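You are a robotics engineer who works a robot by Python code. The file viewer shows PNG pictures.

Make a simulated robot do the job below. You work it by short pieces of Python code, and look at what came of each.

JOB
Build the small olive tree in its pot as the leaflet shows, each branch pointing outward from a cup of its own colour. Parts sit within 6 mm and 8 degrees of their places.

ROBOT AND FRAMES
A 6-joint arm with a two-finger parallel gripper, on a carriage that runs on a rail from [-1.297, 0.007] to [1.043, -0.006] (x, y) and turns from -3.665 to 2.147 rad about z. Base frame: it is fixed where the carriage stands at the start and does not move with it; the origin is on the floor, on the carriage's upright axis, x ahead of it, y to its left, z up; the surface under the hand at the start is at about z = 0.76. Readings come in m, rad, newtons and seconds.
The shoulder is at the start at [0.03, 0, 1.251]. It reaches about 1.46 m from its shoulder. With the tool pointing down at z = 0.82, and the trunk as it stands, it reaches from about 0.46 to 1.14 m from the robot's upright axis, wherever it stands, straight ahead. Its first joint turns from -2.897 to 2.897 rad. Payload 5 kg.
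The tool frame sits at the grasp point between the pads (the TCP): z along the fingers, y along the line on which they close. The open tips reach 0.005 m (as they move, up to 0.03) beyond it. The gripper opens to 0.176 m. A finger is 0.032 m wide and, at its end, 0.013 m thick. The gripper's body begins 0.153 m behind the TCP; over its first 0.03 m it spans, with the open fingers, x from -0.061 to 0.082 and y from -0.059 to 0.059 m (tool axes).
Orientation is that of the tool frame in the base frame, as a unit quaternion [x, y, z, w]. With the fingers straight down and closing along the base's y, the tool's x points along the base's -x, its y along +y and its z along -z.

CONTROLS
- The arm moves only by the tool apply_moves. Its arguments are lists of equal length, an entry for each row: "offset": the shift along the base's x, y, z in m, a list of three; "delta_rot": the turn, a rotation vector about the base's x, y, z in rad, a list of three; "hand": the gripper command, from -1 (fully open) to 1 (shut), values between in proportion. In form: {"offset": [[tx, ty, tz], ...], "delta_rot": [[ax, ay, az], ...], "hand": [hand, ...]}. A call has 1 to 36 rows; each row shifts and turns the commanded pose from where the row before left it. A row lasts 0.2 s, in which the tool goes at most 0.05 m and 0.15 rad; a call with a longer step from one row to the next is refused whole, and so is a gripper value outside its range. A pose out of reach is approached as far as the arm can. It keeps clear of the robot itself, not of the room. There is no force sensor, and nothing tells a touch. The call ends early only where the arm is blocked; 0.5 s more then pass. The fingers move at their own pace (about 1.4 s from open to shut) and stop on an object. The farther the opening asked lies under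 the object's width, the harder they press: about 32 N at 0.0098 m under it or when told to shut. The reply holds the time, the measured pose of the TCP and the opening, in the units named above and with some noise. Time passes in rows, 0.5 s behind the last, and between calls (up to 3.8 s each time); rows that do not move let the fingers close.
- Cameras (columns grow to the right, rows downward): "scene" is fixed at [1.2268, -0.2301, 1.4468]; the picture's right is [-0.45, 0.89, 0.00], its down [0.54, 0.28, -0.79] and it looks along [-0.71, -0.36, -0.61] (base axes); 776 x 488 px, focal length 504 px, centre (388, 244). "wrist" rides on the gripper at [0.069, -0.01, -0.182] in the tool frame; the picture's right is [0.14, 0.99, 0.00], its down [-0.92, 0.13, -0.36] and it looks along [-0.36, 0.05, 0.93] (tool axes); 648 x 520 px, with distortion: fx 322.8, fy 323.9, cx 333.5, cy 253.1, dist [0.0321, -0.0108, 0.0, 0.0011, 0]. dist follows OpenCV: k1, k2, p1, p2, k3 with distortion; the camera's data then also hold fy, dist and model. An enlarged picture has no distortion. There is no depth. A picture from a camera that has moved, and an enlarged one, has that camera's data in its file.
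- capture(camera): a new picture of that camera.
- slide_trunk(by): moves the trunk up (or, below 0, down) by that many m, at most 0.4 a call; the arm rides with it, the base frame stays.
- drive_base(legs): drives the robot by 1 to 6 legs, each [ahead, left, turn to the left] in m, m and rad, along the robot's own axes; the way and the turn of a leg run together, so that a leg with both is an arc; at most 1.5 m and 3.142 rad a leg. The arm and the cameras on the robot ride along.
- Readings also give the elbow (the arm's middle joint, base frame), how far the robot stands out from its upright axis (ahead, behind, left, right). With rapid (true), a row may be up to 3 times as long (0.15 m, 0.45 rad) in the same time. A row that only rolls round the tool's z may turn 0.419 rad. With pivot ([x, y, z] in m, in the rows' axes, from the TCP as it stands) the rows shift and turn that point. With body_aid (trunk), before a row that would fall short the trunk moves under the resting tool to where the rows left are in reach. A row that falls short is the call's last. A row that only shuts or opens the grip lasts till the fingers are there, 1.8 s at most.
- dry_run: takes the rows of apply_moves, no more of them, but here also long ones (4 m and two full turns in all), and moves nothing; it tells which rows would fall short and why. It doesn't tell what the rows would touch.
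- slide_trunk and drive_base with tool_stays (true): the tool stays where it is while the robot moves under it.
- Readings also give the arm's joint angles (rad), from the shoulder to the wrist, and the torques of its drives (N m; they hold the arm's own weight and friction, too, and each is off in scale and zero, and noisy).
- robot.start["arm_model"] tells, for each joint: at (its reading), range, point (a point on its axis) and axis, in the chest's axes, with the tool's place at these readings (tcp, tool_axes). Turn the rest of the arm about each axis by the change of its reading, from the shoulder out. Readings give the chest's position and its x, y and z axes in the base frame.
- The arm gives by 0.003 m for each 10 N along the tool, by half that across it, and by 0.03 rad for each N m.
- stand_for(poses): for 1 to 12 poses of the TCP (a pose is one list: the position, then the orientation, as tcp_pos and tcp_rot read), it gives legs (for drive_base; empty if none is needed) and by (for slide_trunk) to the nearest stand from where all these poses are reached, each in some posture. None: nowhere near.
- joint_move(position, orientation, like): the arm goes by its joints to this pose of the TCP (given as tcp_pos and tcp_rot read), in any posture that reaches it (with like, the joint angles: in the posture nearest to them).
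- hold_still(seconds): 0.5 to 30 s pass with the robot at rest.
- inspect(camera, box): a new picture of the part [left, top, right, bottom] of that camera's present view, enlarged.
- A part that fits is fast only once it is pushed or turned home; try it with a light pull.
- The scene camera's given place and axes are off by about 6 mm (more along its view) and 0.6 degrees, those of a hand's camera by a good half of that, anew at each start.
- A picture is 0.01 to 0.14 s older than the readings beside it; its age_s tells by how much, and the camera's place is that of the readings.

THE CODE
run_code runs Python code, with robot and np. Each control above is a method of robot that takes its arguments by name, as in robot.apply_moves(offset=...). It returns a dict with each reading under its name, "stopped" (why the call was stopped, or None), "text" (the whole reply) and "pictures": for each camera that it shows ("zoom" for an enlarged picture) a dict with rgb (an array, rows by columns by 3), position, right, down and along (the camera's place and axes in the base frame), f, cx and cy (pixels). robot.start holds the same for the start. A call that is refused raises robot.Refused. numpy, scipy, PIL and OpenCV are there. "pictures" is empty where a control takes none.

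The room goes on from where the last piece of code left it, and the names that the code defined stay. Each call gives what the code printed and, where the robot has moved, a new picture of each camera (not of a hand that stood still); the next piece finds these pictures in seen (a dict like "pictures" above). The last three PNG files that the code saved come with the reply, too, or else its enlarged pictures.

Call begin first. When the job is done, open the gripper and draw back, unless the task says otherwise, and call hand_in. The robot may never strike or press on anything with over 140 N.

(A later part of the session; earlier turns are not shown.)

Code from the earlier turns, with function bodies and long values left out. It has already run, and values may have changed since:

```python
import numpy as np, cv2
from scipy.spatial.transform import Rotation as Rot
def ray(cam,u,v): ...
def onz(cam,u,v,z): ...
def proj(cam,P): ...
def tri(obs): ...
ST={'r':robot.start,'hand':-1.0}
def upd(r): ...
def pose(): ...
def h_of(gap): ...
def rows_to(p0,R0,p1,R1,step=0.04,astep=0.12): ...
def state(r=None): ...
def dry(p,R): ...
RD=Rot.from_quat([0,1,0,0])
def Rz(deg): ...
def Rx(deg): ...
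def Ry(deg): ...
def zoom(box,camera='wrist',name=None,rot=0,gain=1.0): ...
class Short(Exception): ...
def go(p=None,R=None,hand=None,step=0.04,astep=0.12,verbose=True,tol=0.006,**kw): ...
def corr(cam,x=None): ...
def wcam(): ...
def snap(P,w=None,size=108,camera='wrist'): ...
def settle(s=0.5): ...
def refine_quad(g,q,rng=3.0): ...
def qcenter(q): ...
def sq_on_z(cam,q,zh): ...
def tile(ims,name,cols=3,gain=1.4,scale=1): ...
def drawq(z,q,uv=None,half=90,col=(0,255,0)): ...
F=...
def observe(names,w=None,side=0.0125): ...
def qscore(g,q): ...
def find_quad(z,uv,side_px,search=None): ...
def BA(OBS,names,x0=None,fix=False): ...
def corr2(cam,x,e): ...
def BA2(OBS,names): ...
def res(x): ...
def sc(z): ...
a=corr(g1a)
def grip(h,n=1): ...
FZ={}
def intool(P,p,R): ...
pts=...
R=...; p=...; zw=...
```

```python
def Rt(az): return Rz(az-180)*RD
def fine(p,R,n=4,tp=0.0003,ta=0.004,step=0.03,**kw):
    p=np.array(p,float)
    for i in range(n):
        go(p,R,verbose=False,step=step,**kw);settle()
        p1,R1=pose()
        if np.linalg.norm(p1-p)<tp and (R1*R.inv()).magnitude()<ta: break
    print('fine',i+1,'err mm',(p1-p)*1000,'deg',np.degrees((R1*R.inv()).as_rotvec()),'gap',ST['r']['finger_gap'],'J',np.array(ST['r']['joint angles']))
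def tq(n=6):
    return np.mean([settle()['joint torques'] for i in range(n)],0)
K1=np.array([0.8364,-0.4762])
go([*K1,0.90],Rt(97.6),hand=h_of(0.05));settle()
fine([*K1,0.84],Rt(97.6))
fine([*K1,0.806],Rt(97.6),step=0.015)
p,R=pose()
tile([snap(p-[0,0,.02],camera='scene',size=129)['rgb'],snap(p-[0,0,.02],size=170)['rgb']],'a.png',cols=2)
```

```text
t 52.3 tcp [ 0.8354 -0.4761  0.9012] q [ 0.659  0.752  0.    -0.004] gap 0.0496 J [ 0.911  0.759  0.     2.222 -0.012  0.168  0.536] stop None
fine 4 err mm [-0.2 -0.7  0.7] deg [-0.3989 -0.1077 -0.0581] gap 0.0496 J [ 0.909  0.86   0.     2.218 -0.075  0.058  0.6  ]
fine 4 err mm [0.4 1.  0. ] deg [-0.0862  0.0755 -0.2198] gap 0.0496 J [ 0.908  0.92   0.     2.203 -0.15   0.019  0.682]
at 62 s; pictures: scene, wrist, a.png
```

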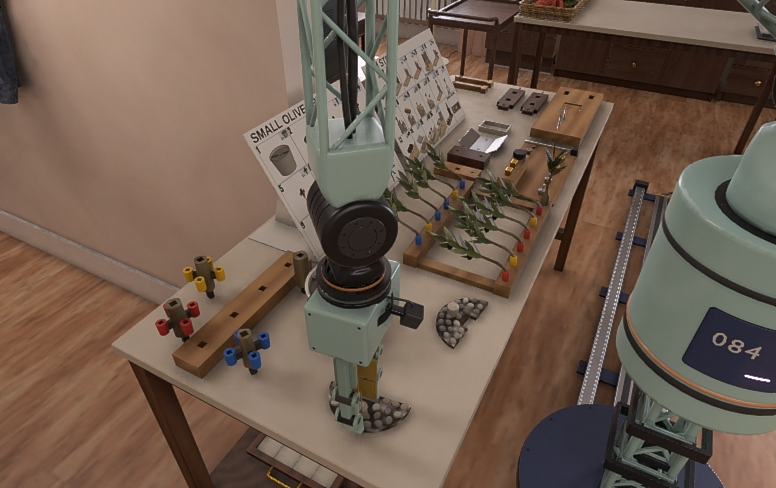

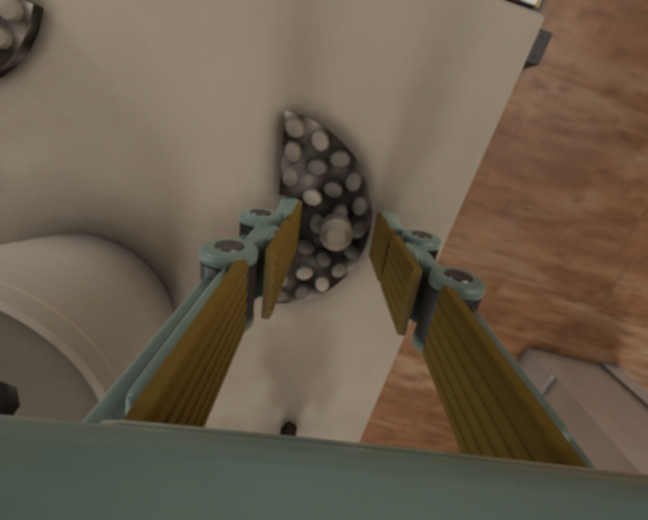

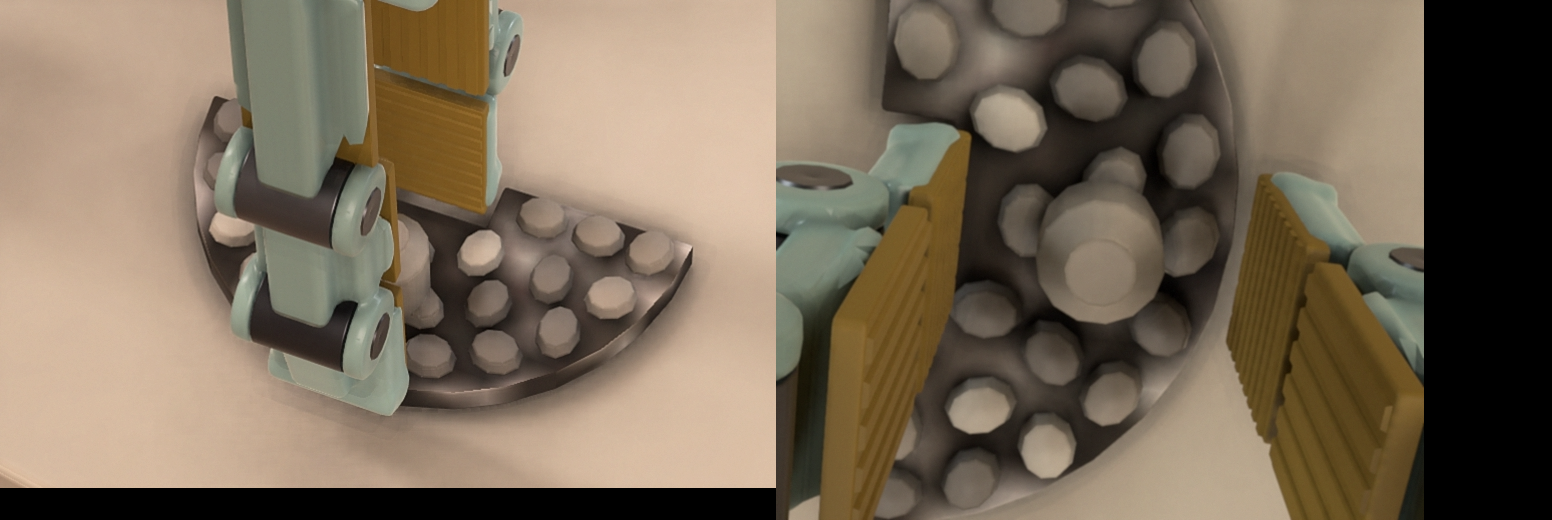

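```python
grip(h_of(0.008));settle();state()
p,R=pose()
go(p+[0,0,.03],R,step=0.01);go([*K1,0.93],Rt(97.6),step=0.03);settle();state()
p,R=pose()
zA,zB=snap(p-[0,0,.03],camera='scene',size=129),snap(p+[-0.02,0.025,-.035],size=170)
tile([zA['rgb'],zB['rgb']],'a.png',cols=2)
```

```text
t 62.8 tcp [ 0.8367 -0.4749  0.806 ] q [ 0.661  0.75  -0.001  0.   ] gap 0.021 J [ 0.909  0.92   0.     2.204 -0.141  0.016  0.675] stop None
t 64.0 tcp [ 0.8367 -0.4763  0.8372] q [ 0.661  0.75  -0.001  0.   ] gap 0.021 J [ 0.911  0.867  0.     2.215 -0.045  0.058  0.576] stop None
t 65.2 tcp [ 0.835  -0.4755  0.9287] q [ 0.658  0.753 -0.001 -0.001] gap 0.021 J [ 0.913  0.712  0.     2.227 -0.003  0.204  0.522] stop None
t 65.7 tcp [ 0.8349 -0.4756  0.9286] q [ 0.658  0.753 -0.001  0.   ] gap 0.021 J [ 0.913  0.712  0.     2.227 -0.002  0.202  0.522] stop None
at 66 s; pictures: scene, wrist, a.png
```

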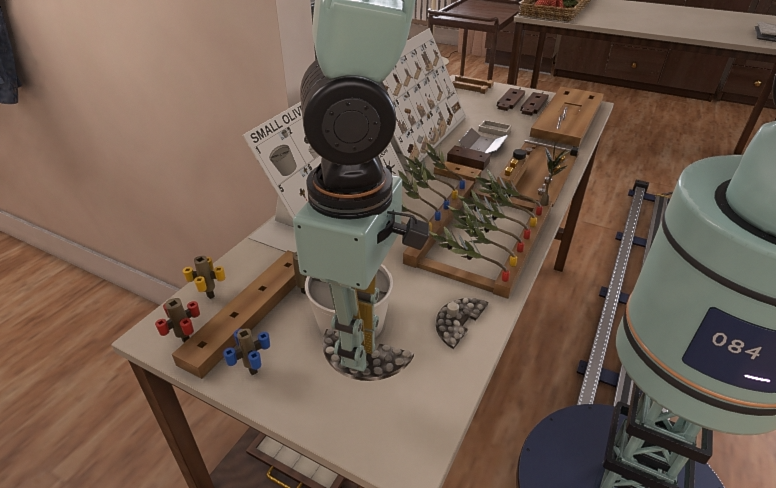

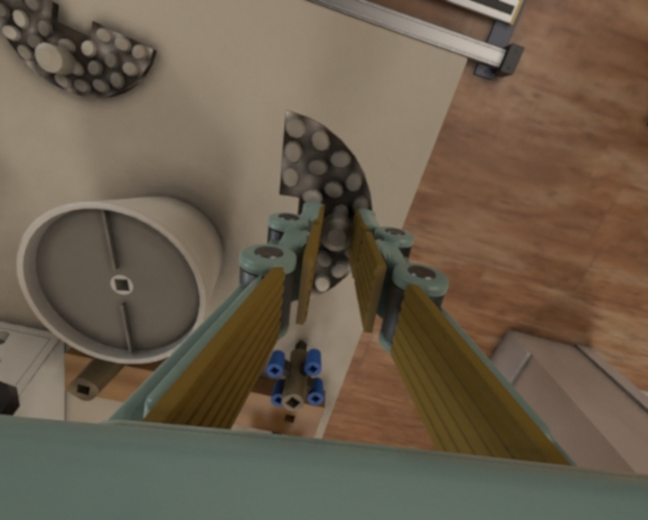

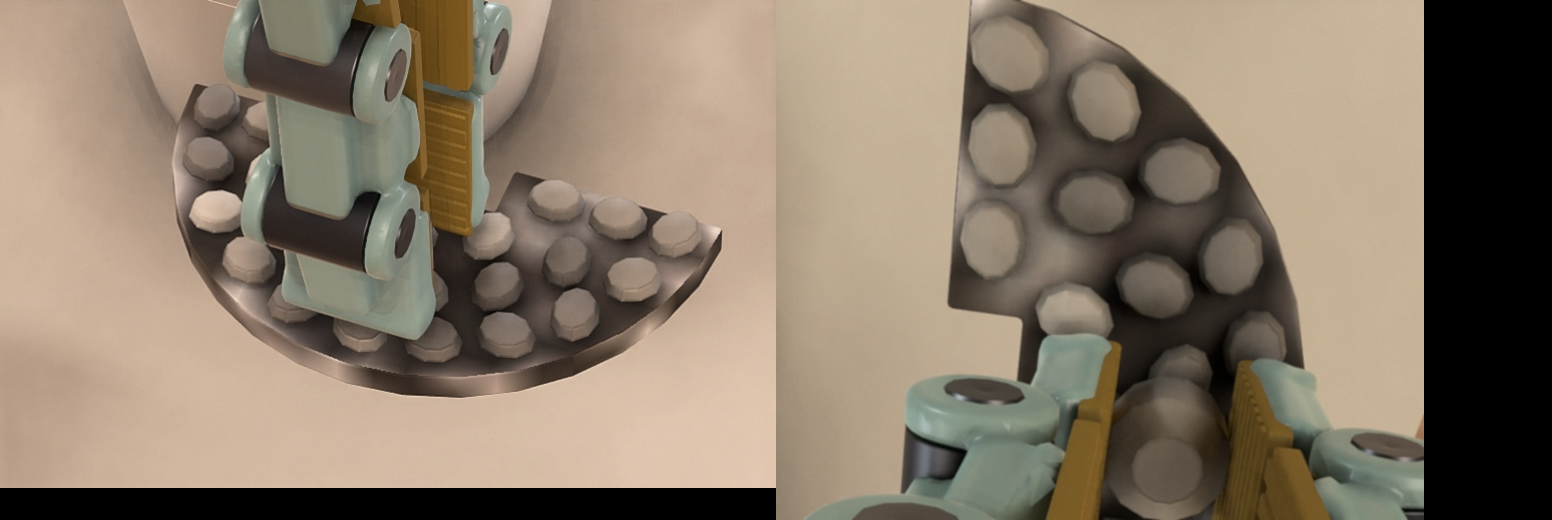

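```python
p,R=pose()
c1,e1=tri([(sc(zA),721,230),(corr(zB),971-776,-2)]);n1,e2=tri([(sc(zA),517,173),(corr(zB),948-776,305)])
c2=onz(sc(zA),195,85,n1[2]);c1=onz(sc(zA),721,230,n1[2])
print(intool(c1,p,R),intool(n1,p,R),intool(c2,p,R),e1,e2)
PY=11.77
def u(az): return np.array([np.cos(np.radians(az)),np.sin(np.radians(az)),0])
T1=F['pot']+0.0434*u(PY);print(T1)
go([T1[0],T1[1],0.93],Rt(90+PY),step=0.03);settle();state()
def nudge(d,dr=(0,0,0),n=1,hold=True):
    r=upd(robot.apply_moves(offset=[[float(x)/n for x in d]]*n,delta_rot=[[float(x)/n for x in dr]]*n,hand=[ST['hand']]*n))
    if hold: settle()
    return pose()[0]
p0=pose()[0]
for d in [(0,0,0)]*2+[(0,.0003,0)]*4+[(0,-.0003,0)]*4+[(.0003,0,0)]*3+[(-.0003,0,0)]*3:
    print(d,(nudge(d)-p0)*1000,ST['r']['tcp_rot'])
```

```text
[ 0.0671 -0.0419  0.0392] [ 0.0154 -0.0419  0.0392] [-0.0697 -0.0413  0.0393] [0.0006112429457994107, 0.0006112429457994485] [0.00018661946390954688, 0.00018661946390962562]
[ 0.7142 -0.5824  0.8511]
t 67.4 tcp [ 0.7153 -0.5823  0.9292] q [0.63  0.777 0.003 0.001] gap 0.021 J [1.173 0.728 0.    2.152 0.021 0.262 0.166] stop None
t 67.9 tcp [ 0.7155 -0.5825  0.9292] q [0.63  0.777 0.003 0.   ] gap 0.021 J [1.173 0.73  0.    2.152 0.023 0.264 0.164] stop None
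(0, 0, 0) [0. 0. 0.] [0.63, 0.777, 0.003, 0.0]
(0, 0, 0) [0. 0. 0.] [0.63, 0.777, 0.003, 0.0]
(0, 0.0003, 0) [ 0.1 -0.2  1.1] [0.63, 0.777, 0.003, 0.0]
(0, 0.0003, 0) [ 0.  -0.3  1.1] [0.63, 0.777, 0.003, 0.0]
(0, 0.0003, 0) [ 0.  -0.3  1.1] [0.63, 0.777, 0.003, 0.0]
(0, 0.0003, 0) [ 0.1 -0.3  1.1] [0.63, 0.777, 0.003, 0.0]
(0, -0.0003, 0) [ 0.  -0.2  0.8] [0.63, 0.777, 0.003, 0.0]
(0, -0.0003, 0) [ 0.  -0.3  0.8] [0.63, 0.777, 0.003, 0.0]
(0, -0.0003, 0) [ 0.1 -0.3  0.8] [0.63, 0.777, 0.003, 0.0]
(0, -0.0003, 0) [ 0.  -0.3  0.8] [0.63, 0.777, 0.003, 0.0]
(0.0003, 0, 0) [ 1.1 -0.3 -0.3] [0.63, 0.777, 0.003, 0.0]
(0.0003, 0, 0) [ 2.3 -0.9  0.9] [0.63, 0.777, 0.003, 0.0]
(0.0003, 0, 0) [ 2.3 -0.9  0.9] [0.63, 0.777, 0.003, 0.0]
(-0.0003, 0, 0) [ 2.3 -0.9  0.9] [0.63, 0.777, 0.003, 0.0]
(-0.0003, 0, 0) [ 2.3 -0.9  0.9] [0.63, 0.777, 0.003, 0.0]
(-0.0003, 0, 0) [ 2.3 -0.9  0.9] [0.63, 0.777, 0.003, 0.0]
at 81 s; pictures: scene, wrist
```

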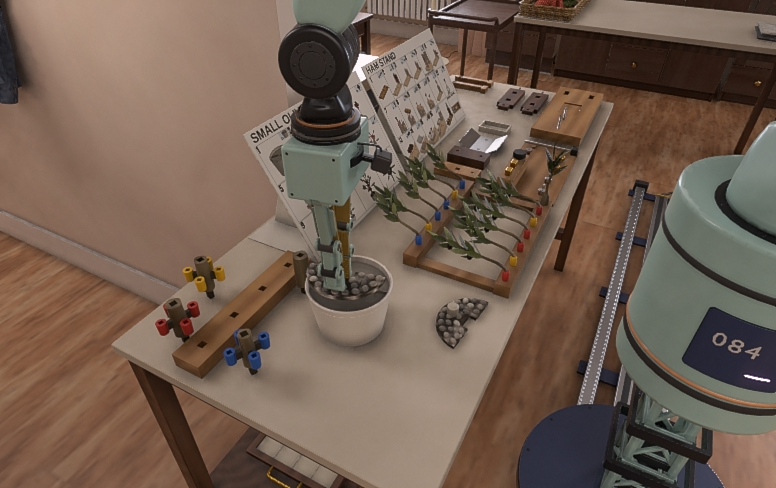

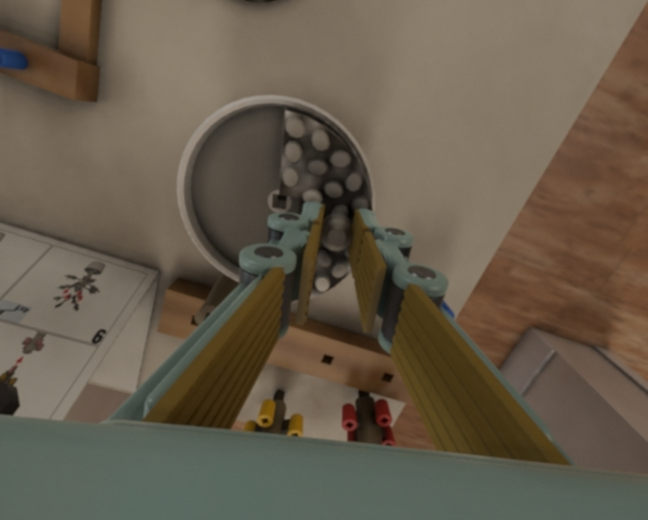

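```python
def gray(z): return z['rgb'].astype(np.float32).mean(2)
def track(g0,g1,box,s=25):
    x0,y0,x1,y1=box;T=g0[y0:y1,x0:x1];I=g1[y0-s:y1+s,x0-s:x1+s]
    m=cv2.matchTemplate(I,T,cv2.TM_CCOEFF_NORMED);j,i=np.unravel_index(m.argmax(),m.shape)
    j=np.clip(j,1,2*s-1);i=np.clip(i,1,2*s-1)
    dx=(m[j,i-1]-m[j,i+1])/(2*(m[j,i-1]-2*m[j,i]+m[j,i+1]));dy=(m[j-1,i]-m[j+1,i])/(2*(m[j-1,i]-2*m[j,i]+m[j+1,i]))
    return np.array([i-s+dx,j-s+dy])
bw=[170,90,278,177];bs=[275,230,404,311]
zw0=zoom(bw);zs0=zoom(bs,camera='scene');tile([zw0['rgb'],zs0['rgb']],'a.png',cols=2)
p0=pose()[0]
for d in [(0,0,0)]+[(0,.0003,0)]*6+[(0,-.0003,0)]*6+[(-.0003,0,0)]*6+[(.0003,0,0)]*3:
    pp=nudge(d);a_=track(gray(zw0),gray(zoom(bw)),(80,60,500,450));b_=track(gray(zs0),gray(zoom(bs,camera='scene')),(290,140,440,330))
    print(d,((pp-p0)*1000).round(1),'wrist mm',(a_*0.27/1.9416).round(2),'scene mm',(b_*0.8/3.021).round(2),ST['r']['joint angles'])
```

```text
(0, 0, 0) [0. 0. 0.] wrist mm [-0. -0.] scene mm [0. 0.] [1.171, 0.728, 0.0, 2.152, 0.024, 0.264, 0.164]
(0, 0.0003, 0) [-1.2  1.6  0.7] wrist mm [0.55 1.26] scene mm [ 1.01 -0.49] [1.171, 0.726, 0.0, 2.154, 0.024, 0.264, 0.164]
(0, 0.0003, 0) [-1.6  0.4 -0.1] wrist mm [1.26 1.1 ] scene mm [ 1.06 -0.59] [1.173, 0.728, 0.0, 2.154, 0.024, 0.262, 0.162]
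(0, 0.0003, 0) [-1.7  0.4  0. ] wrist mm [1.38 1.11] scene mm [ 1.12 -0.62] [1.173, 0.728, 0.0, 2.154, 0.024, 0.262, 0.162]
(0, 0.0003, 0) [-1.2  1.6  0.7] wrist mm [0.32 2.66] scene mm [2.12 0.33] [1.171, 0.728, 0.0, 2.155, 0.024, 0.26, 0.164]
(0, 0.0003, 0) [-1.2  1.6  0.7] wrist mm [0.31 2.65] scene mm [2.12 0.35] [1.171, 0.728, 0.0, 2.155, 0.024, 0.26, 0.164]
(0, 0.0003, 0) [-2.4  4.   1.2] wrist mm [1.38 3.81] scene mm [ 3.15 -0.14] [1.171, 0.726, 0.0, 2.159, 0.024, 0.26, 0.162]
(0, -0.0003, 0) [-1.2  2.6  0.6] wrist mm [0.4  2.61] scene mm [2.11 0.16] [1.171, 0.726, 0.0, 2.155, 0.024, 0.26, 0.164]
(0, -0.0003, 0) [-1.2  2.6  0.6] wrist mm [0.39 2.6 ] scene mm [2.1  0.15] [1.171, 0.726, 0.0, 2.155, 0.024, 0.26, 0.164]
(0, -0.0003, 0) [-1.2  2.6  0.6] wrist mm [0.4  2.61] scene mm [2.11 0.15] [1.171, 0.726, 0.0, 2.155, 0.024, 0.26, 0.164]
(0, -0.0003, 0) [-1.2  2.6  0.6] wrist mm [0.41 2.62] scene mm [2.1  0.13] [1.171, 0.726, 0.0, 2.155, 0.024, 0.26, 0.164]
(0, -0.0003, 0) [-1.4  1.6  0.1] wrist mm [0.46 1.3 ] scene mm [ 1.05 -0.22] [1.171, 0.726, 0.0, 2.154, 0.024, 0.264, 0.164]
(0, -0.0003, 0) [-1.4  1.6  0.1] wrist mm [0.4  1.24] scene mm [ 1.01 -0.24] [1.171, 0.726, 0.0, 2.154, 0.024, 0.264, 0.164]
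(-0.0003, 0, 0) [-1.4  1.6  0.1] wrist mm [0.4  1.24] scene mm [ 1.02 -0.23] [1.171, 0.726, 0.0, 2.154, 0.024, 0.264, 0.164]
(-0.0003, 0, 0) [-1.4  1.6 -0.2] wrist mm [0.29 1.27] scene mm [1.05 0.05] [1.171, 0.728, 0.0, 2.154, 0.024, 0.262, 0.164]
(-0.0003, 0, 0) [-2.1  1.1 -0.7] wrist mm [1.2  1.07] scene mm [ 1.11 -0.32] [1.173, 0.728, 0.0, 2.154, 0.024, 0.262, 0.162]
(-0.0003, 0, 0) [-2.2  1.1 -0.7] wrist mm [1.26 1.12] scene mm [ 1.14 -0.35] [1.173, 0.728, 0.0, 2.154, 0.024, 0.262, 0.162]
(-0.0003, 0, 0) [-4.2 -0.2  0.4] wrist mm [2.78 2.35] scene mm [ 2.24 -1.5 ] [1.175, 0.726, 0.0, 2.155, 0.024, 0.262, 0.161]
(-0.0003, 0, 0) [-3.   0.4 -0.1] wrist mm [2.44 0.95] scene mm [ 1.24 -1.19] [1.175, 0.728, 0.0, 2.154, 0.024, 0.262, 0.161]
(0.0003, 0, 0) [-3.   0.4 -0.1] wrist mm [2.41 1.01] scene mm [ 1.21 -1.2 ] [1.175, 0.728, 0.0, 2.154, 0.024, 0.262, 0.161]
(0.0003, 0, 0) [-3.   0.4 -0.1] wrist mm [2.4 1. ] scene mm [ 1.19 -1.2 ] [1.175, 0.728, 0.0, 2.154, 0.024, 0.262, 0.161]
(0.0003, 0, 0) [-2.4  0.6 -0.3] wrist mm [1.15 1.14] scene mm [ 1.13 -0.25] [1.173, 0.728, 0.0, 2.154, 0.024, 0.262, 0.162]
at 100 s; pictures: scene, wrist, a.png
```

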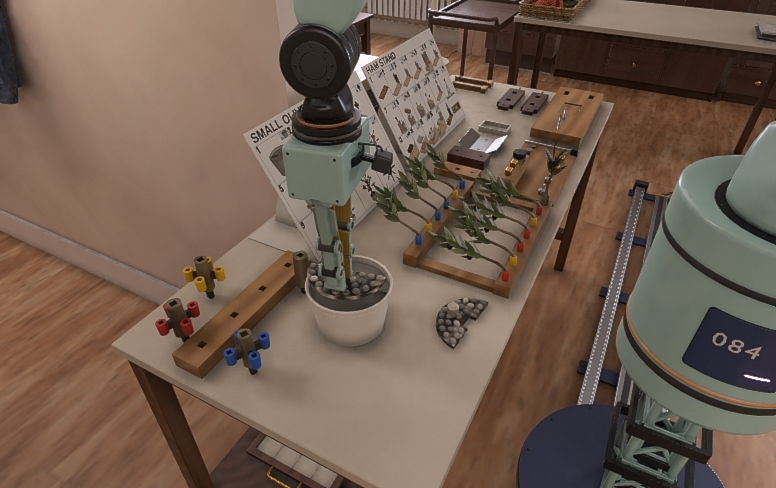

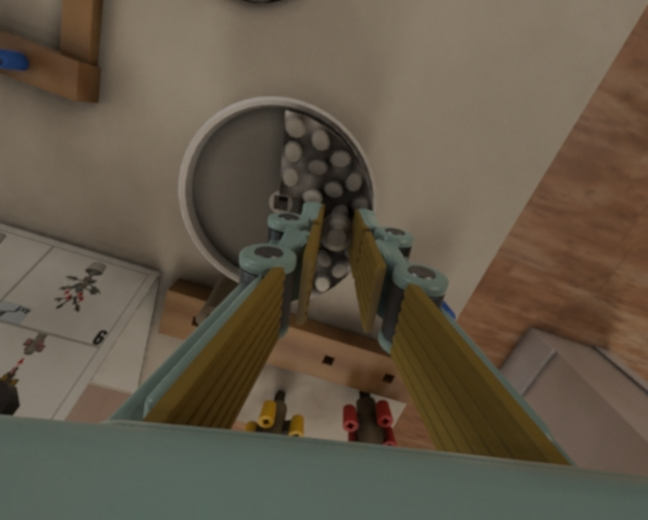

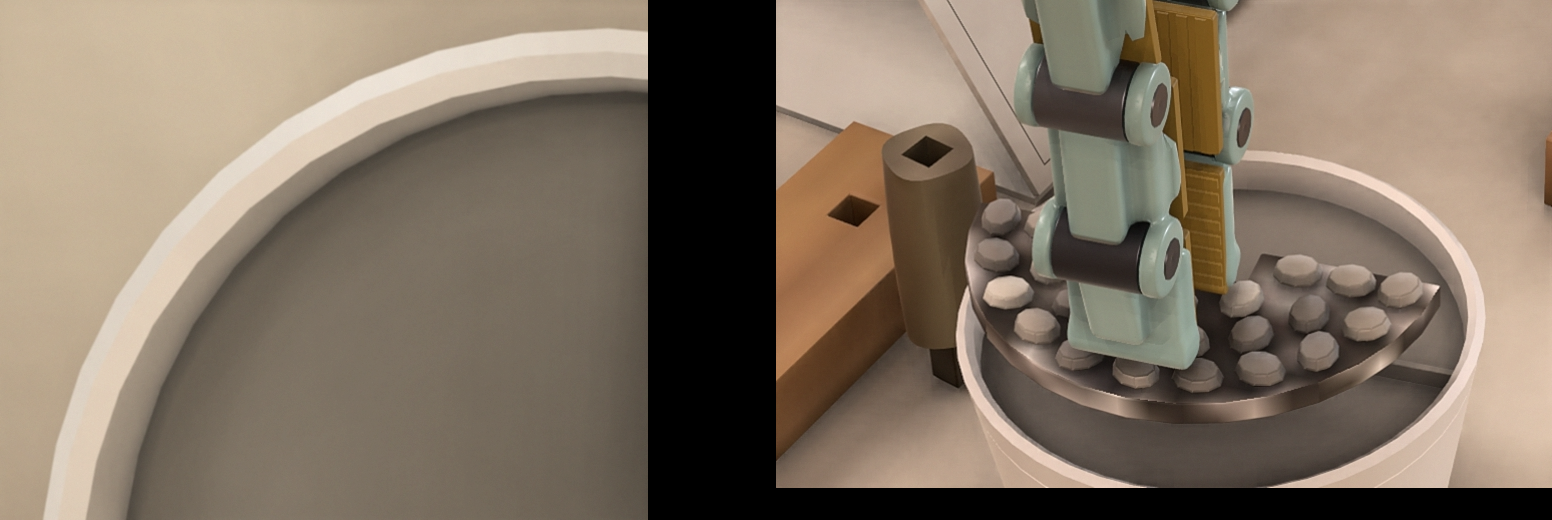

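```python
def fine(p,R,n=3,tp=0.0009,ta=0.006,step=0.03,gain=0.7,**kw):
    p=np.array(p,float)
    go(p,R,verbose=False,step=step,**kw);settle()
    for i in range(n+1):
        p1,R1=pose()
        if (np.linalg.norm(p1-p)<tp and (R1*R.inv()).magnitude()<ta) or i==n: break
        nudge((p-p1)*gain,(R*R1.inv()).as_rotvec()*gain)
    print('fine',i,'err mm',((p1-p)*1000).round(1),'deg',np.degrees((R1*R.inv()).as_rotvec()).round(2),'gap',ST['r']['finger_gap'],'J',np.array(ST['r']['joint angles']))
T1=F['pot']+0.0443*u(PY)+0.0013*u(PY+90)
fine([T1[0],T1[1],0.911],Rt(90+PY),step=0.01)
zA,zB=snap(F['pot'],camera='scene',size=129),snap(F['pot']+0.03*u(PY+90)+0.02*u(PY),size=200)
tile([zA['rgb'],zB['rgb']],'a.png',cols=2)
```

```text
fine 3 err mm [-0.8 -0.7  0.6] deg [0.07 0.09 0.16] gap 0.021 J [ 1.169  0.756  0.     2.157 -0.007  0.23   0.197]
at 105 s; pictures: scene, wrist, a.png
```

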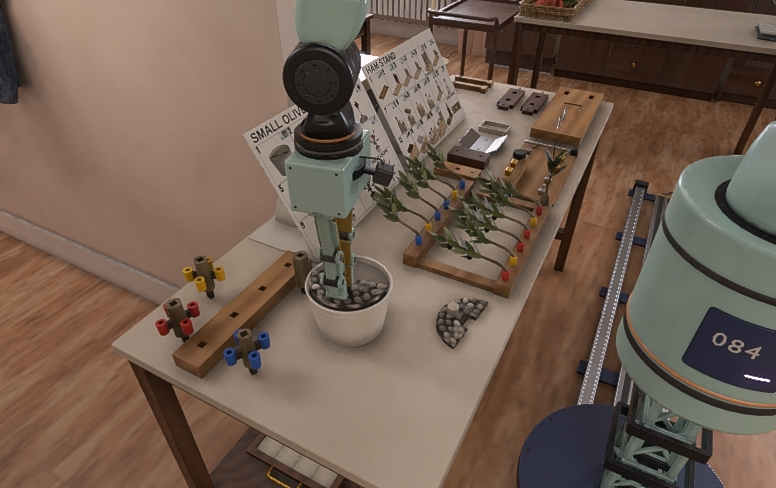

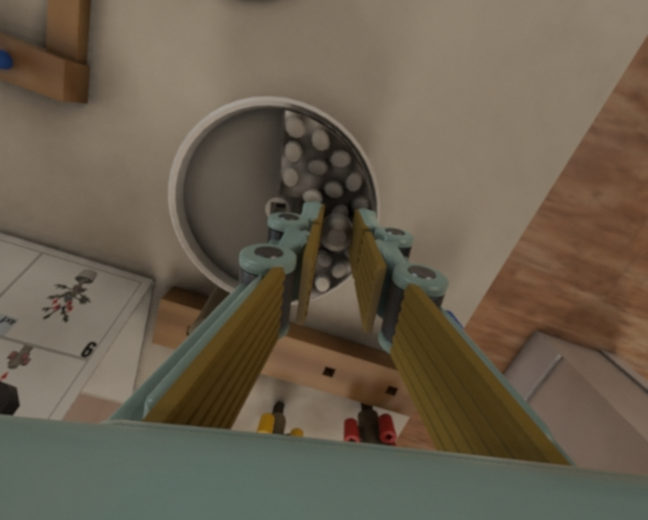

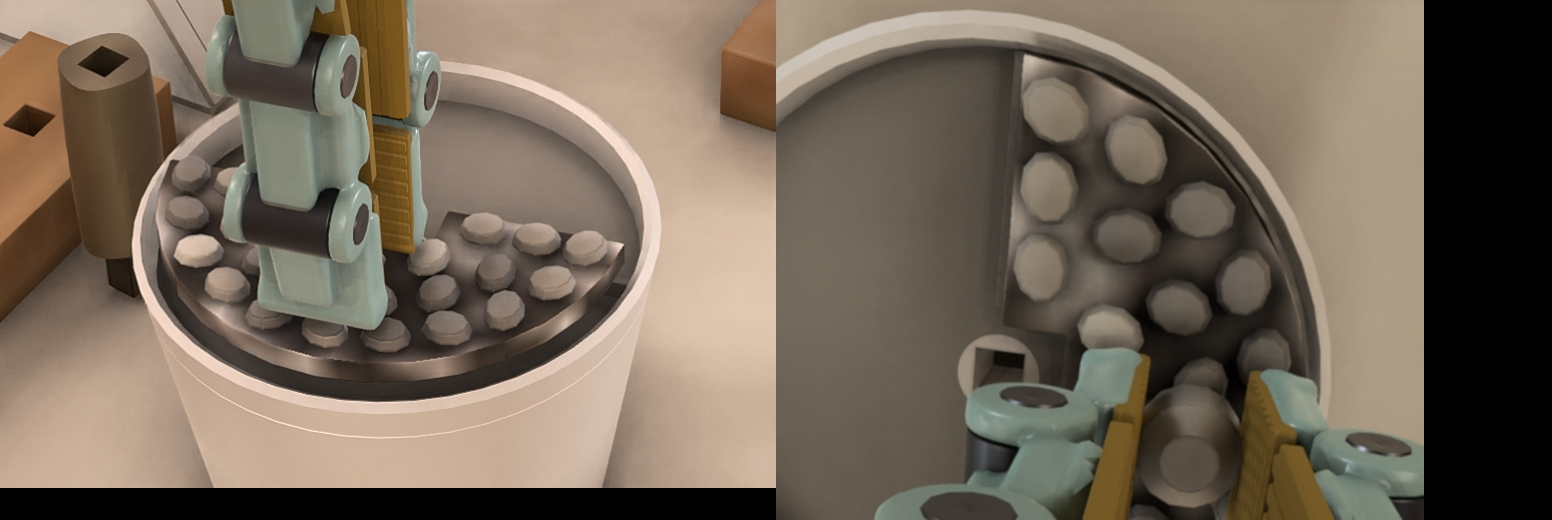

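```python
def inpot(P): 
    d=np.array(P)-F['pot'];return np.array([d@u(PY),d@u(PY+90),d[2]])*1000
p,R=pose();zt=p[2]-0.038
cw=corr(zB)
print('edge',inpot(onz(cw,1024-776,55,zt)),inpot(onz(cw,1004-776,325,zt)),'rib',inpot(onz(cw,1018-776,55,.857)),inpot(onz(cw,999-776,303,.857)))
print('scene',inpot(onz(sc(zA),625,243,zt)),inpot(onz(sc(zA),172,160,zt)))
t0=tq(4);print(t0)
for dz in(-0.005,-0.005):
    r=upd(robot.slide_trunk(by=dz));settle();state();print(tq(4)-t0)
print(r['text'])
zA,zB=snap(F['pot'],camera='scene',size=129),snap(F['pot']+0.03*u(PY+90)+0.02*u(PY),size=200)
tile([zA['rgb'],zB['rgb']],'a.png',cols=2)
```

```text
edge [ 2.3659 68.9822 22.5293] [ 2.8711 17.0982 22.5293] rib [-1.1042 69.0892  5.9293] [-0.8514 18.1501  5.9293]
scene [ 1.8631 69.0789 22.5293] [  3.6515 -67.4722  22.5293]
[  3.5925 -49.4775  -0.275   -8.6125  -0.325   -0.3375  -0.1325]
t 107.9 tcp [ 0.7162 -0.5822  0.9054] q [ 0.63   0.777  0.    -0.001] gap 0.021 J [ 1.169  0.757  0.     2.157 -0.007  0.229  0.195] stop None
[ 0.2     0.16    0.58   -0.05    0.055  -0.04   -0.1625]
t 111.3 tcp [ 0.7144 -0.5816  0.9023] q [ 0.63   0.777 -0.001 -0.001] gap 0.021 J [ 1.169  0.756  0.     2.157 -0.005  0.229  0.195] stop None
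[-0.6525  0.1     0.49   -0.04   -0.035  -0.0625  0.0325]
clock: 110.8
tcp_pos: [0.7144, -0.5816, 0.9023]
tcp_rot: [0.63, 0.777, -0.001, -0.001]
finger_gap: 0.021
joint angles: [1.169, 0.756, 0.0, 2.157, -0.005, 0.229, 0.195]
joint torques: [4.64, -49.44, -0.59, -8.6, -0.51, -0.04, -0.22]
elbow: [0.6548, -0.442, 1.6837]
trunk travel left (down, up): [-0.208, 0.142]
robot x, y, heading: [0.4407, 0.0012, -0.002]
stands out: [0.832, 1.969, 0.307, 0.644]
chest position: [0.4416, -0.0018, 1.2402]
chest axes: [[1.0, -0.0029, -0.0001], [0.0029, 1.0, 0.0001], [0.0001, -0.0001, 1.0]]
at 113 s; pictures: scene, wrist, a.png
```

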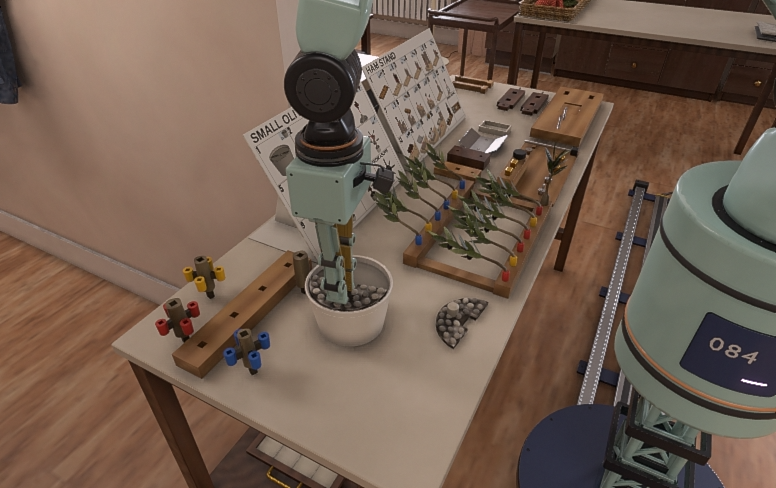

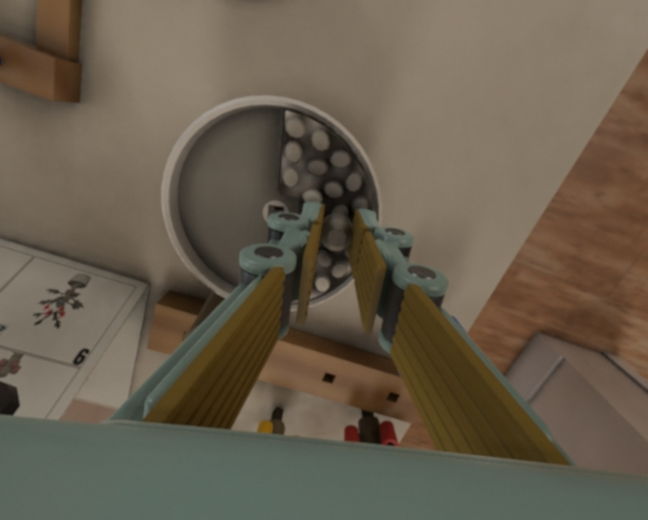

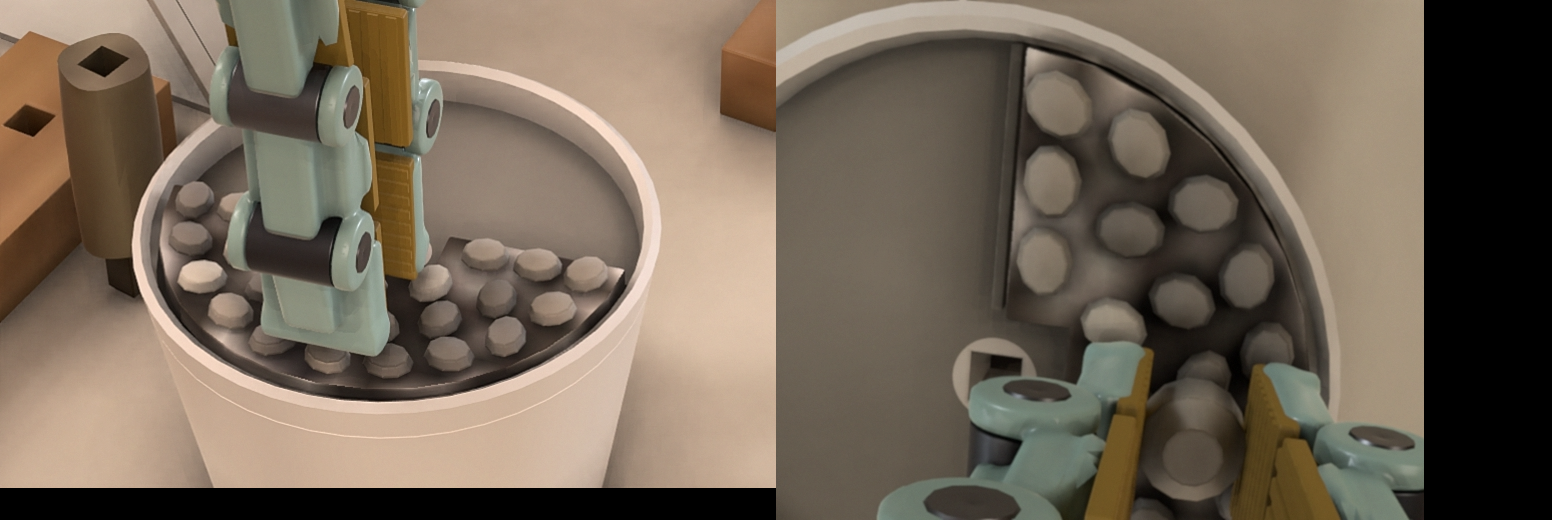

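```python
AM=robot.start['arm_model']
def fk(q,chest=None,axes=None):
    chest=np.array(ST['r']['chest position']) if chest is None else chest
    C=np.array(ST['r']['chest axes']).T if axes is None else axes
    Rm=np.eye(3);t=np.zeros(3);pts=[];ax=[]
    for i in range(7):
        a=np.array(AM['axis'][i],float);p=np.array(AM['point'][i],float)
        pw=Rm@p+t;aw=Rm@a;pts.append(pw);ax.append(aw)
        if np.linalg.norm(a)>0:
            Ri=Rot.from_rotvec(aw/np.linalg.norm(aw)*(q[i]-AM['at'][i])).as_matrix()
            Rm=Ri@Rm;t=Ri@(t-pw)+pw
    tcp=Rm@np.array(AM['tcp'])+t;Rt_=Rm@np.array(AM['tool_axes']).T
    return C@tcp+chest,C@Rt_,np.array(pts)@C.T+chest,np.array(ax)@C.T
def force(dtau,P=None):
    tcp,_,pts,ax=fk(ST['r']['joint angles']);P=tcp if P is None else P
    Jv=np.cross(ax,P-pts);sig=np.array([1.0,1.0,1e3,.4,.15,.15,.15])
    A=np.r_[Jv/sig[:,None],np.eye(3)/30]
    return -np.linalg.lstsq(A,np.r_[dtau/sig,0,0,0],rcond=None)[0]
print(fk(ST['r']['joint angles'])[0],pose()[0])
t0=tq(6)
for dz in(-0.003,-0.002,-0.002,-0.001):
    r=upd(robot.slide_trunk(by=dz));f=force(tq(5)-t0);print(pose()[0],ST['r']['chest position'][2],f.round(1))
    if f[2]>5: break
zA,zB=snap(F['pot'],camera='scene',size=129),snap(F['pot']+0.03*u(PY+90)+0.02*u(PY),size=200)
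tile([zA['rgb'],zB['rgb']],'a.png',cols=2)
```

```text
[ 0.7155 -0.5813  0.901 ] [ 0.7144 -0.5816  0.9023]
[ 0.715  -0.5811  0.8978] 1.2402 [ 0.1  0.3 -0.3]
[ 0.715  -0.5818  0.8967] 1.2361 [0.7 0.1 0.1]
[ 0.7147 -0.5813  0.896 ] 1.2325 [-0.7  0.8  1.9]
[ 0.7147 -0.5814  0.896 ] 1.2325 [-0.7  2.5  4.9]
at 129 s; pictures: scene, wrist, a.png
```

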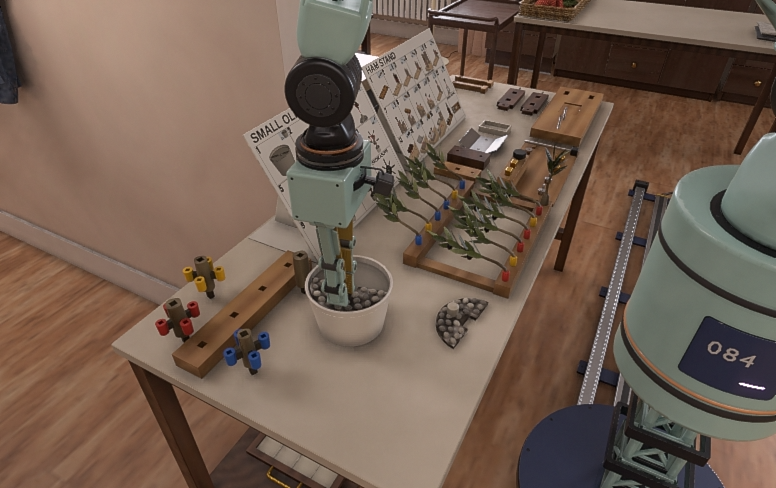

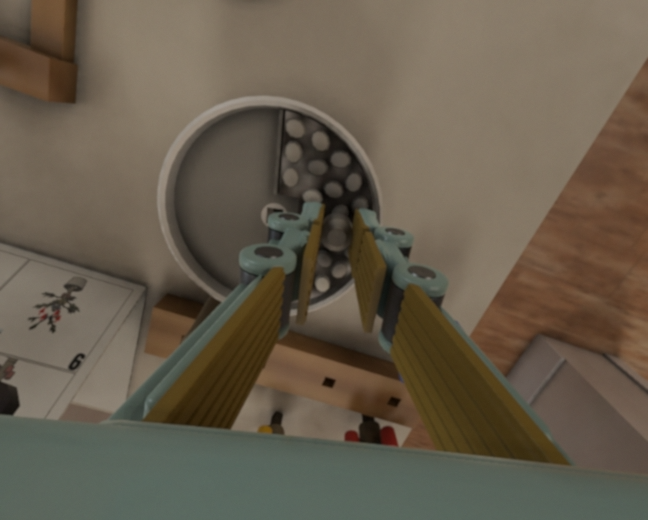

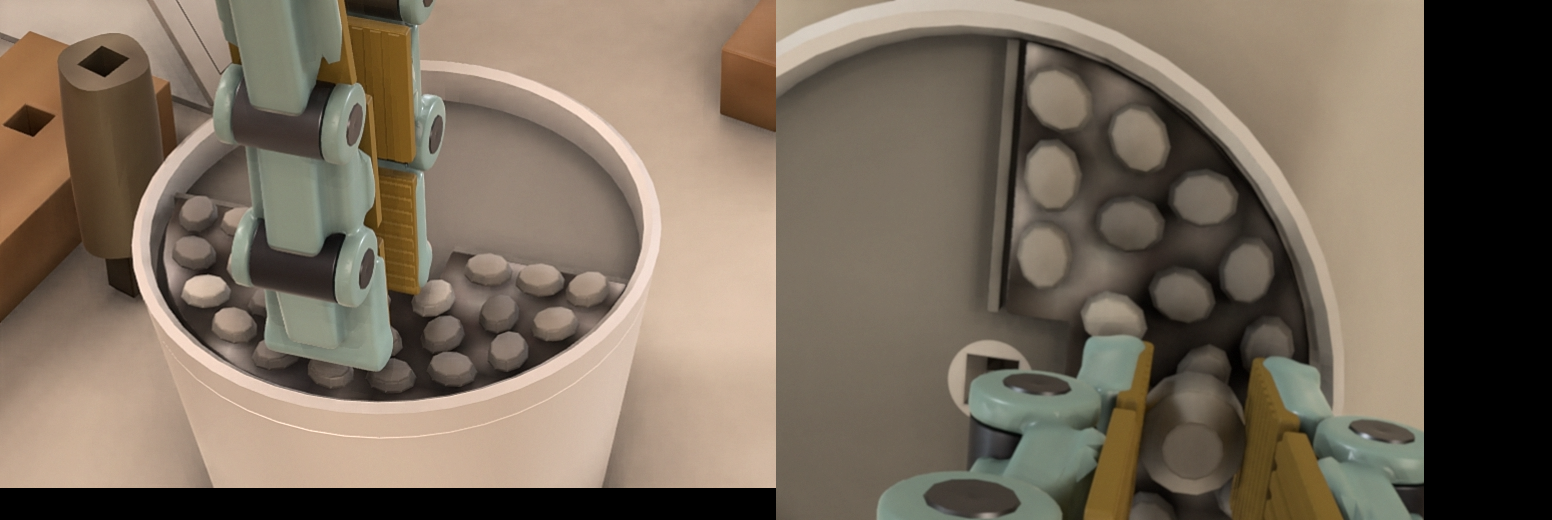

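```python
def slide(dz,t0=None,n=4,P=None):
    r=upd(robot.slide_trunk(by=float(dz)))
    if r['stopped']: print('STOP',r['stopped'])
    if t0 is None: settle();return
    f=force(tq(n)-t0,P);print('dz %.1f'%(dz*1000),pose()[0],'F',f.round(1));return f
for dz in(-0.0015,-0.0015):
    f=slide(dz,t0)
zs1=snap(F['pot'],camera='scene',size=129)
for dz in(0.003,0.002,0.002,0.002):
    f=slide(dz,t0)
    if f[2]<-3:break
zs2=snap(F['pot'],camera='scene',size=129)
print('pot shift',track(gray(zA),gray(zs2),(450,330,680,440)),'gravel',track(gray(zs1),gray(zs2),(470,260,600,340)))
tile([zs1['rgb'],zs2['rgb']],'a.png',cols=2)
```

```text
dz -1.5 [ 0.7148 -0.5815  0.896 ] F [-1.   2.7  9.8]
dz -1.5 [ 0.7148 -0.5815  0.896 ] F [-0.8  0.9 12.8]
dz 3.0 [ 0.7148 -0.5815  0.896 ] F [-0.1  0.9  5.3]
dz 2.0 [ 0.7147 -0.5814  0.896 ] F [-0.1  0.2  0.9]
dz 2.0 [ 0.7159 -0.5809  0.8977] F [0.5 0.1 0. ]
dz 2.0 [ 0.7138 -0.581   0.8994] F [-1.6 -0.4  1.2]
pot shift [-0.0125 -0.146 ] gravel [-0.7289 -8.7006]
at 146 s; pictures: scene, wrist, a.png
```

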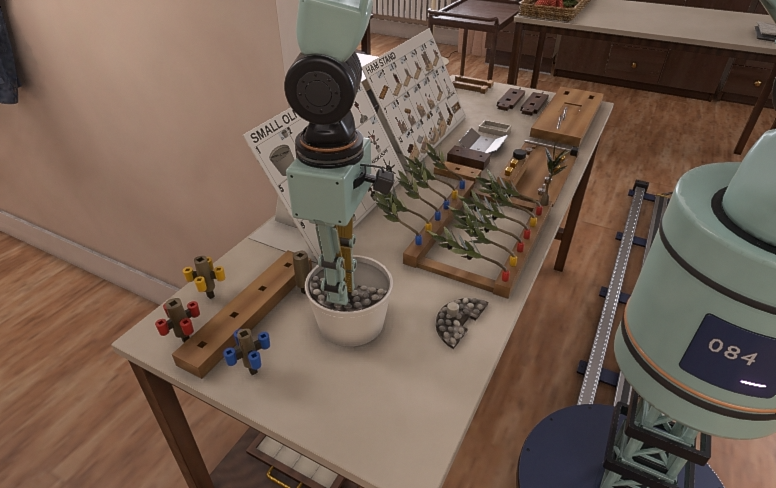

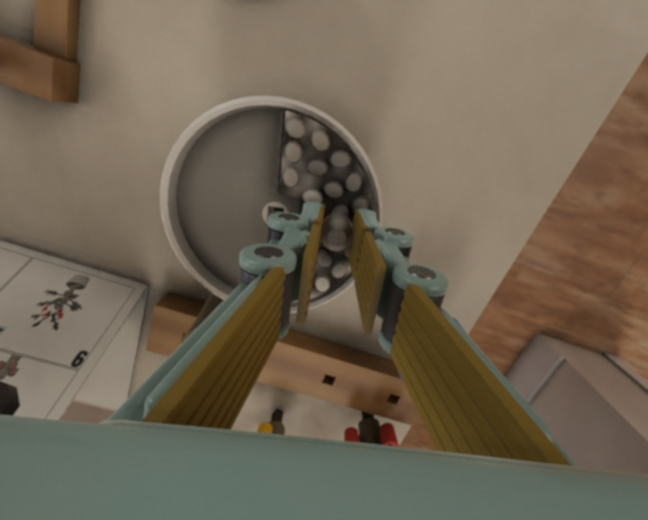

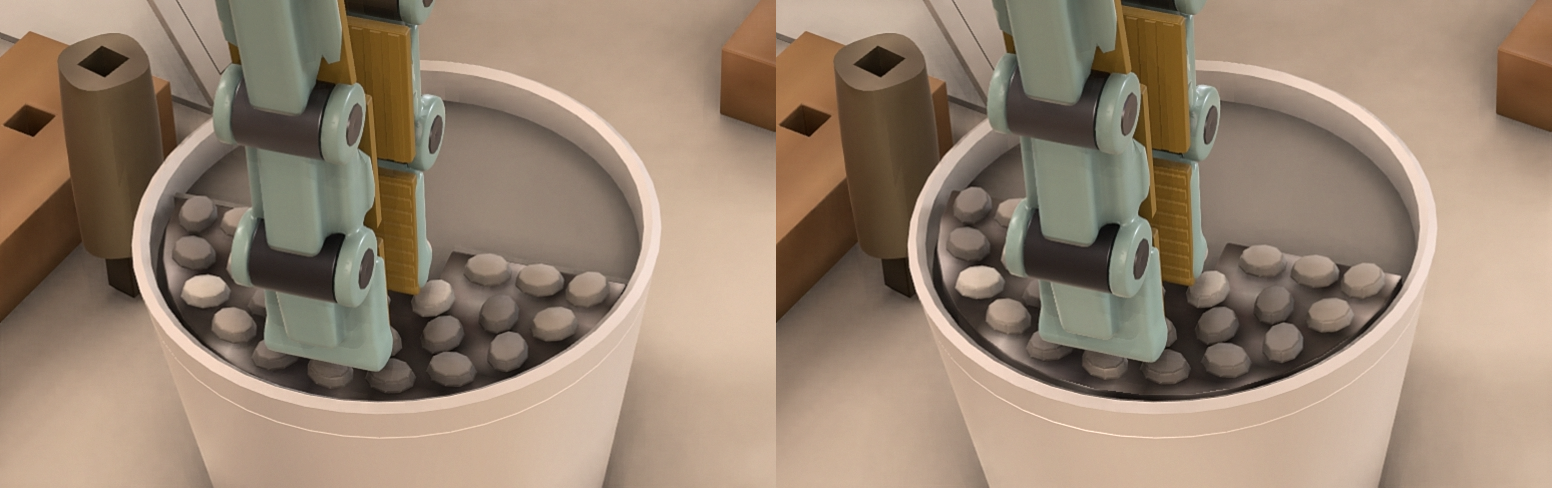

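```python
slide(-0.0045,t0)
grip(h_of(0.04));settle()
slide(0.02)
p,R=pose();go([p[0],p[1],0.98],R)
upd(robot.drive_base(legs=[[-0.40,0,0]]));state()
K2=np.array([0.5706,-0.4302])
go([*K2,0.98],Rt(172.24),hand=h_of(0.05));settle();state()
zB=snap([*K2,.77],size=200);zA=snap(F['pot'],camera='scene',size=129)
tile([zA['rgb'],zB['rgb']],'a.png',cols=2)
```

```text
dz -4.5 [ 0.7154 -0.5801  0.8956] F [-0.2  0.3  4.2]
t 151.6 tcp [ 0.7133 -0.5801  0.9816] q [ 0.63   0.777 -0.003  0.002] gap 0.04 J [ 1.171  0.644  0.     2.161 -0.003  0.33   0.19 ] stop None
t 154.4 tcp [ 0.3139 -0.5774  0.9809] q [0.628 0.778 0.    0.   ] gap 0.04 J [ 1.171  0.648  0.     2.157 -0.002  0.335  0.19 ] stop None
t 157.0 tcp [ 0.5704 -0.4302  0.981 ] q [ 0.065  0.998 -0.004 -0.002] gap 0.0501 J [ 0.705  0.672  0.     2.08  -0.028  0.389 -0.546] stop None
t 157.5 tcp [ 0.5696 -0.4288  0.9811] q [ 0.068  0.998 -0.001  0.   ] gap 0.0501 J [ 0.71   0.67   0.     2.084 -0.005  0.384 -0.567] stop None
at 157 s; pictures: scene, wrist, a.png
```

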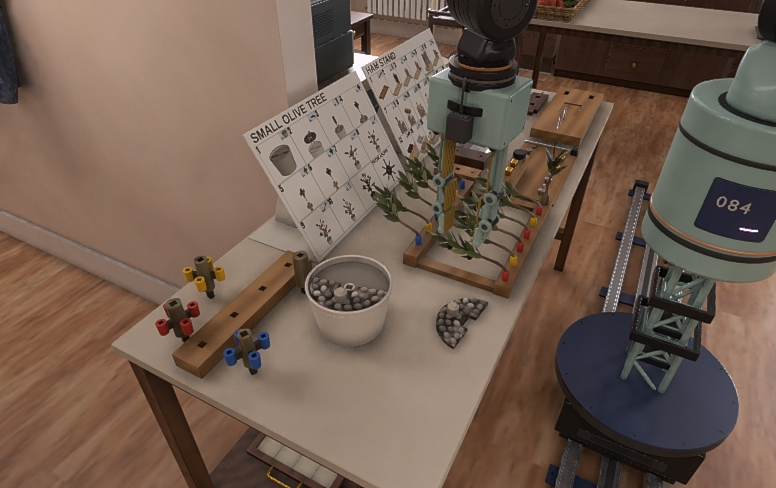

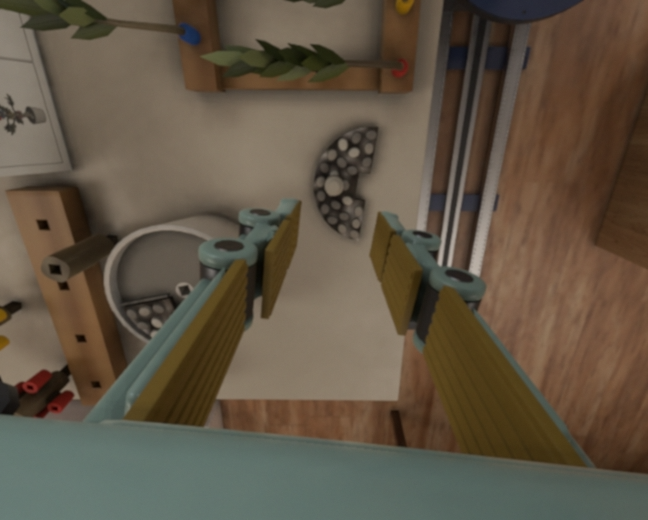

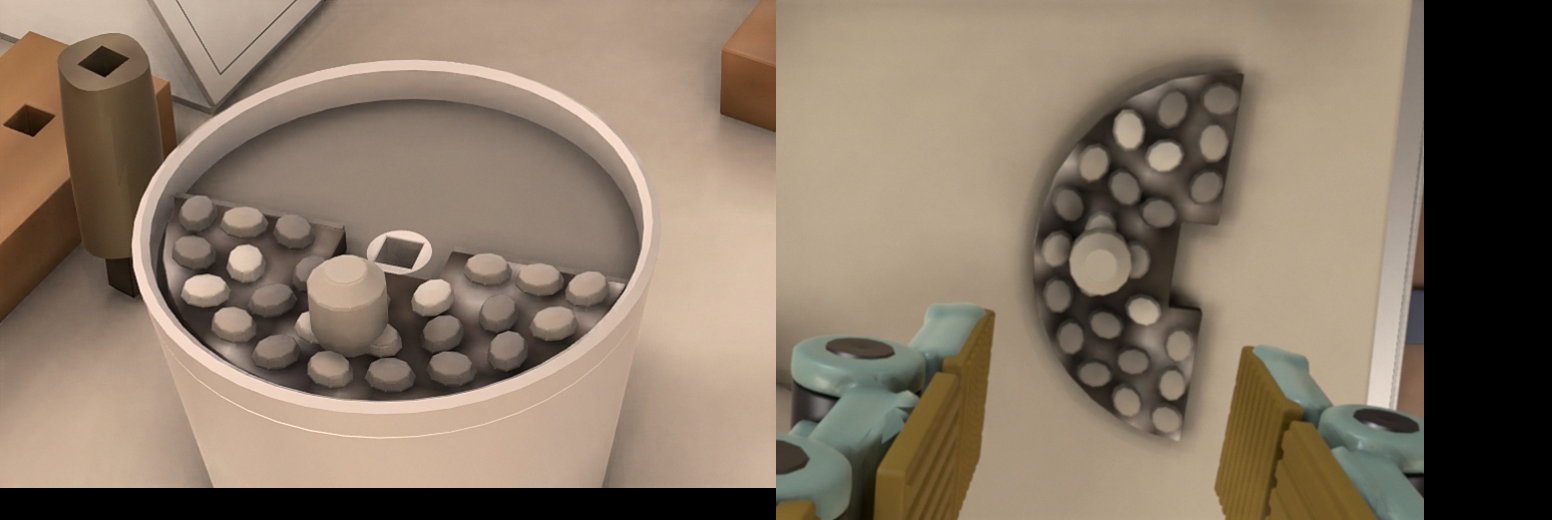

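```python
cw=corr(zB);k=onz(cw,1100-776,266,.793);print(k,onz(cw,1243-776,74,.769),onz(cw,1180-776,440,.769))
assert np.linalg.norm(k[:2]-K2)<0.003
fine([*K2,0.84],Rt(172.24))
fine([*K2,0.806],Rt(172.24),step=0.012)
grip(h_of(0.008));settle();state()
p,R=pose();pg=p.copy()
go(p+[0,0,.03],R,step=0.01);go([*K2,0.935],Rt(172.24),step=0.03);settle()
T2=F['pot']-0.0436*u(PY)
go([T2[0],T2[1],0.935],Rt(90+PY),step=0.025,astep=0.1);settle()
fine([T2[0],T2[1],0.913],Rt(90+PY),step=0.01)
zA,zB=snap(F['pot'],camera='scene',size=129),snap(F['pot']+0.03*u(PY+90)-0.02*u(PY),size=200)
tile([zA['rgb'],zB['rgb']],'a.png',cols=2)
```

```text
[ 0.569  -0.4304  0.793 ] [ 0.5066 -0.3806  0.769 ] [ 0.6418 -0.3985  0.769 ]
fine 2 err mm [0.5 0.3 0.3] deg [ 0.24  0.1  -0.04] gap 0.0501 J [ 0.71   0.887  0.     2.072  0.009  0.187 -0.581]
fine 3 err mm [-1.2 -0.6 -0.1] deg [ 0.24  0.1  -0.15] gap 0.0501 J [ 0.712  0.939  0.     2.063  0.01   0.145 -0.585]
t 167.2 tcp [ 0.5694 -0.431   0.8057] q [0.066 0.998 0.    0.   ] gap 0.0211 J [ 0.71   0.939  0.     2.066 -0.007  0.134 -0.574] stop None
t 168.5 tcp [ 0.5697 -0.4301  0.8369] q [0.066 0.998 0.    0.   ] gap 0.0211 J [ 0.71   0.89   0.     2.079 -0.007  0.173 -0.572] stop None
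t 169.9 tcp [ 0.5708 -0.4282  0.9341] q [ 0.069  0.998  0.001 -0.001] gap 0.0211 J [ 0.709  0.74   0.     2.087  0.002  0.318 -0.571] stop None
t 173.5 tcp [ 0.6297 -0.6035  0.9339] q [ 0.63   0.776 -0.001  0.003] gap 0.0211 J [ 0.822  0.869  0.     1.696 -0.003  0.571  0.545] stop None
fine 3 err mm [-0.1  1.4  0.6] deg [-0.09  0.07 -0.16] gap 0.0211 J [ 0.819  0.894  0.     1.695 -0.002  0.555  0.55 ]
at 179 s; pictures: scene, wrist, a.png
```

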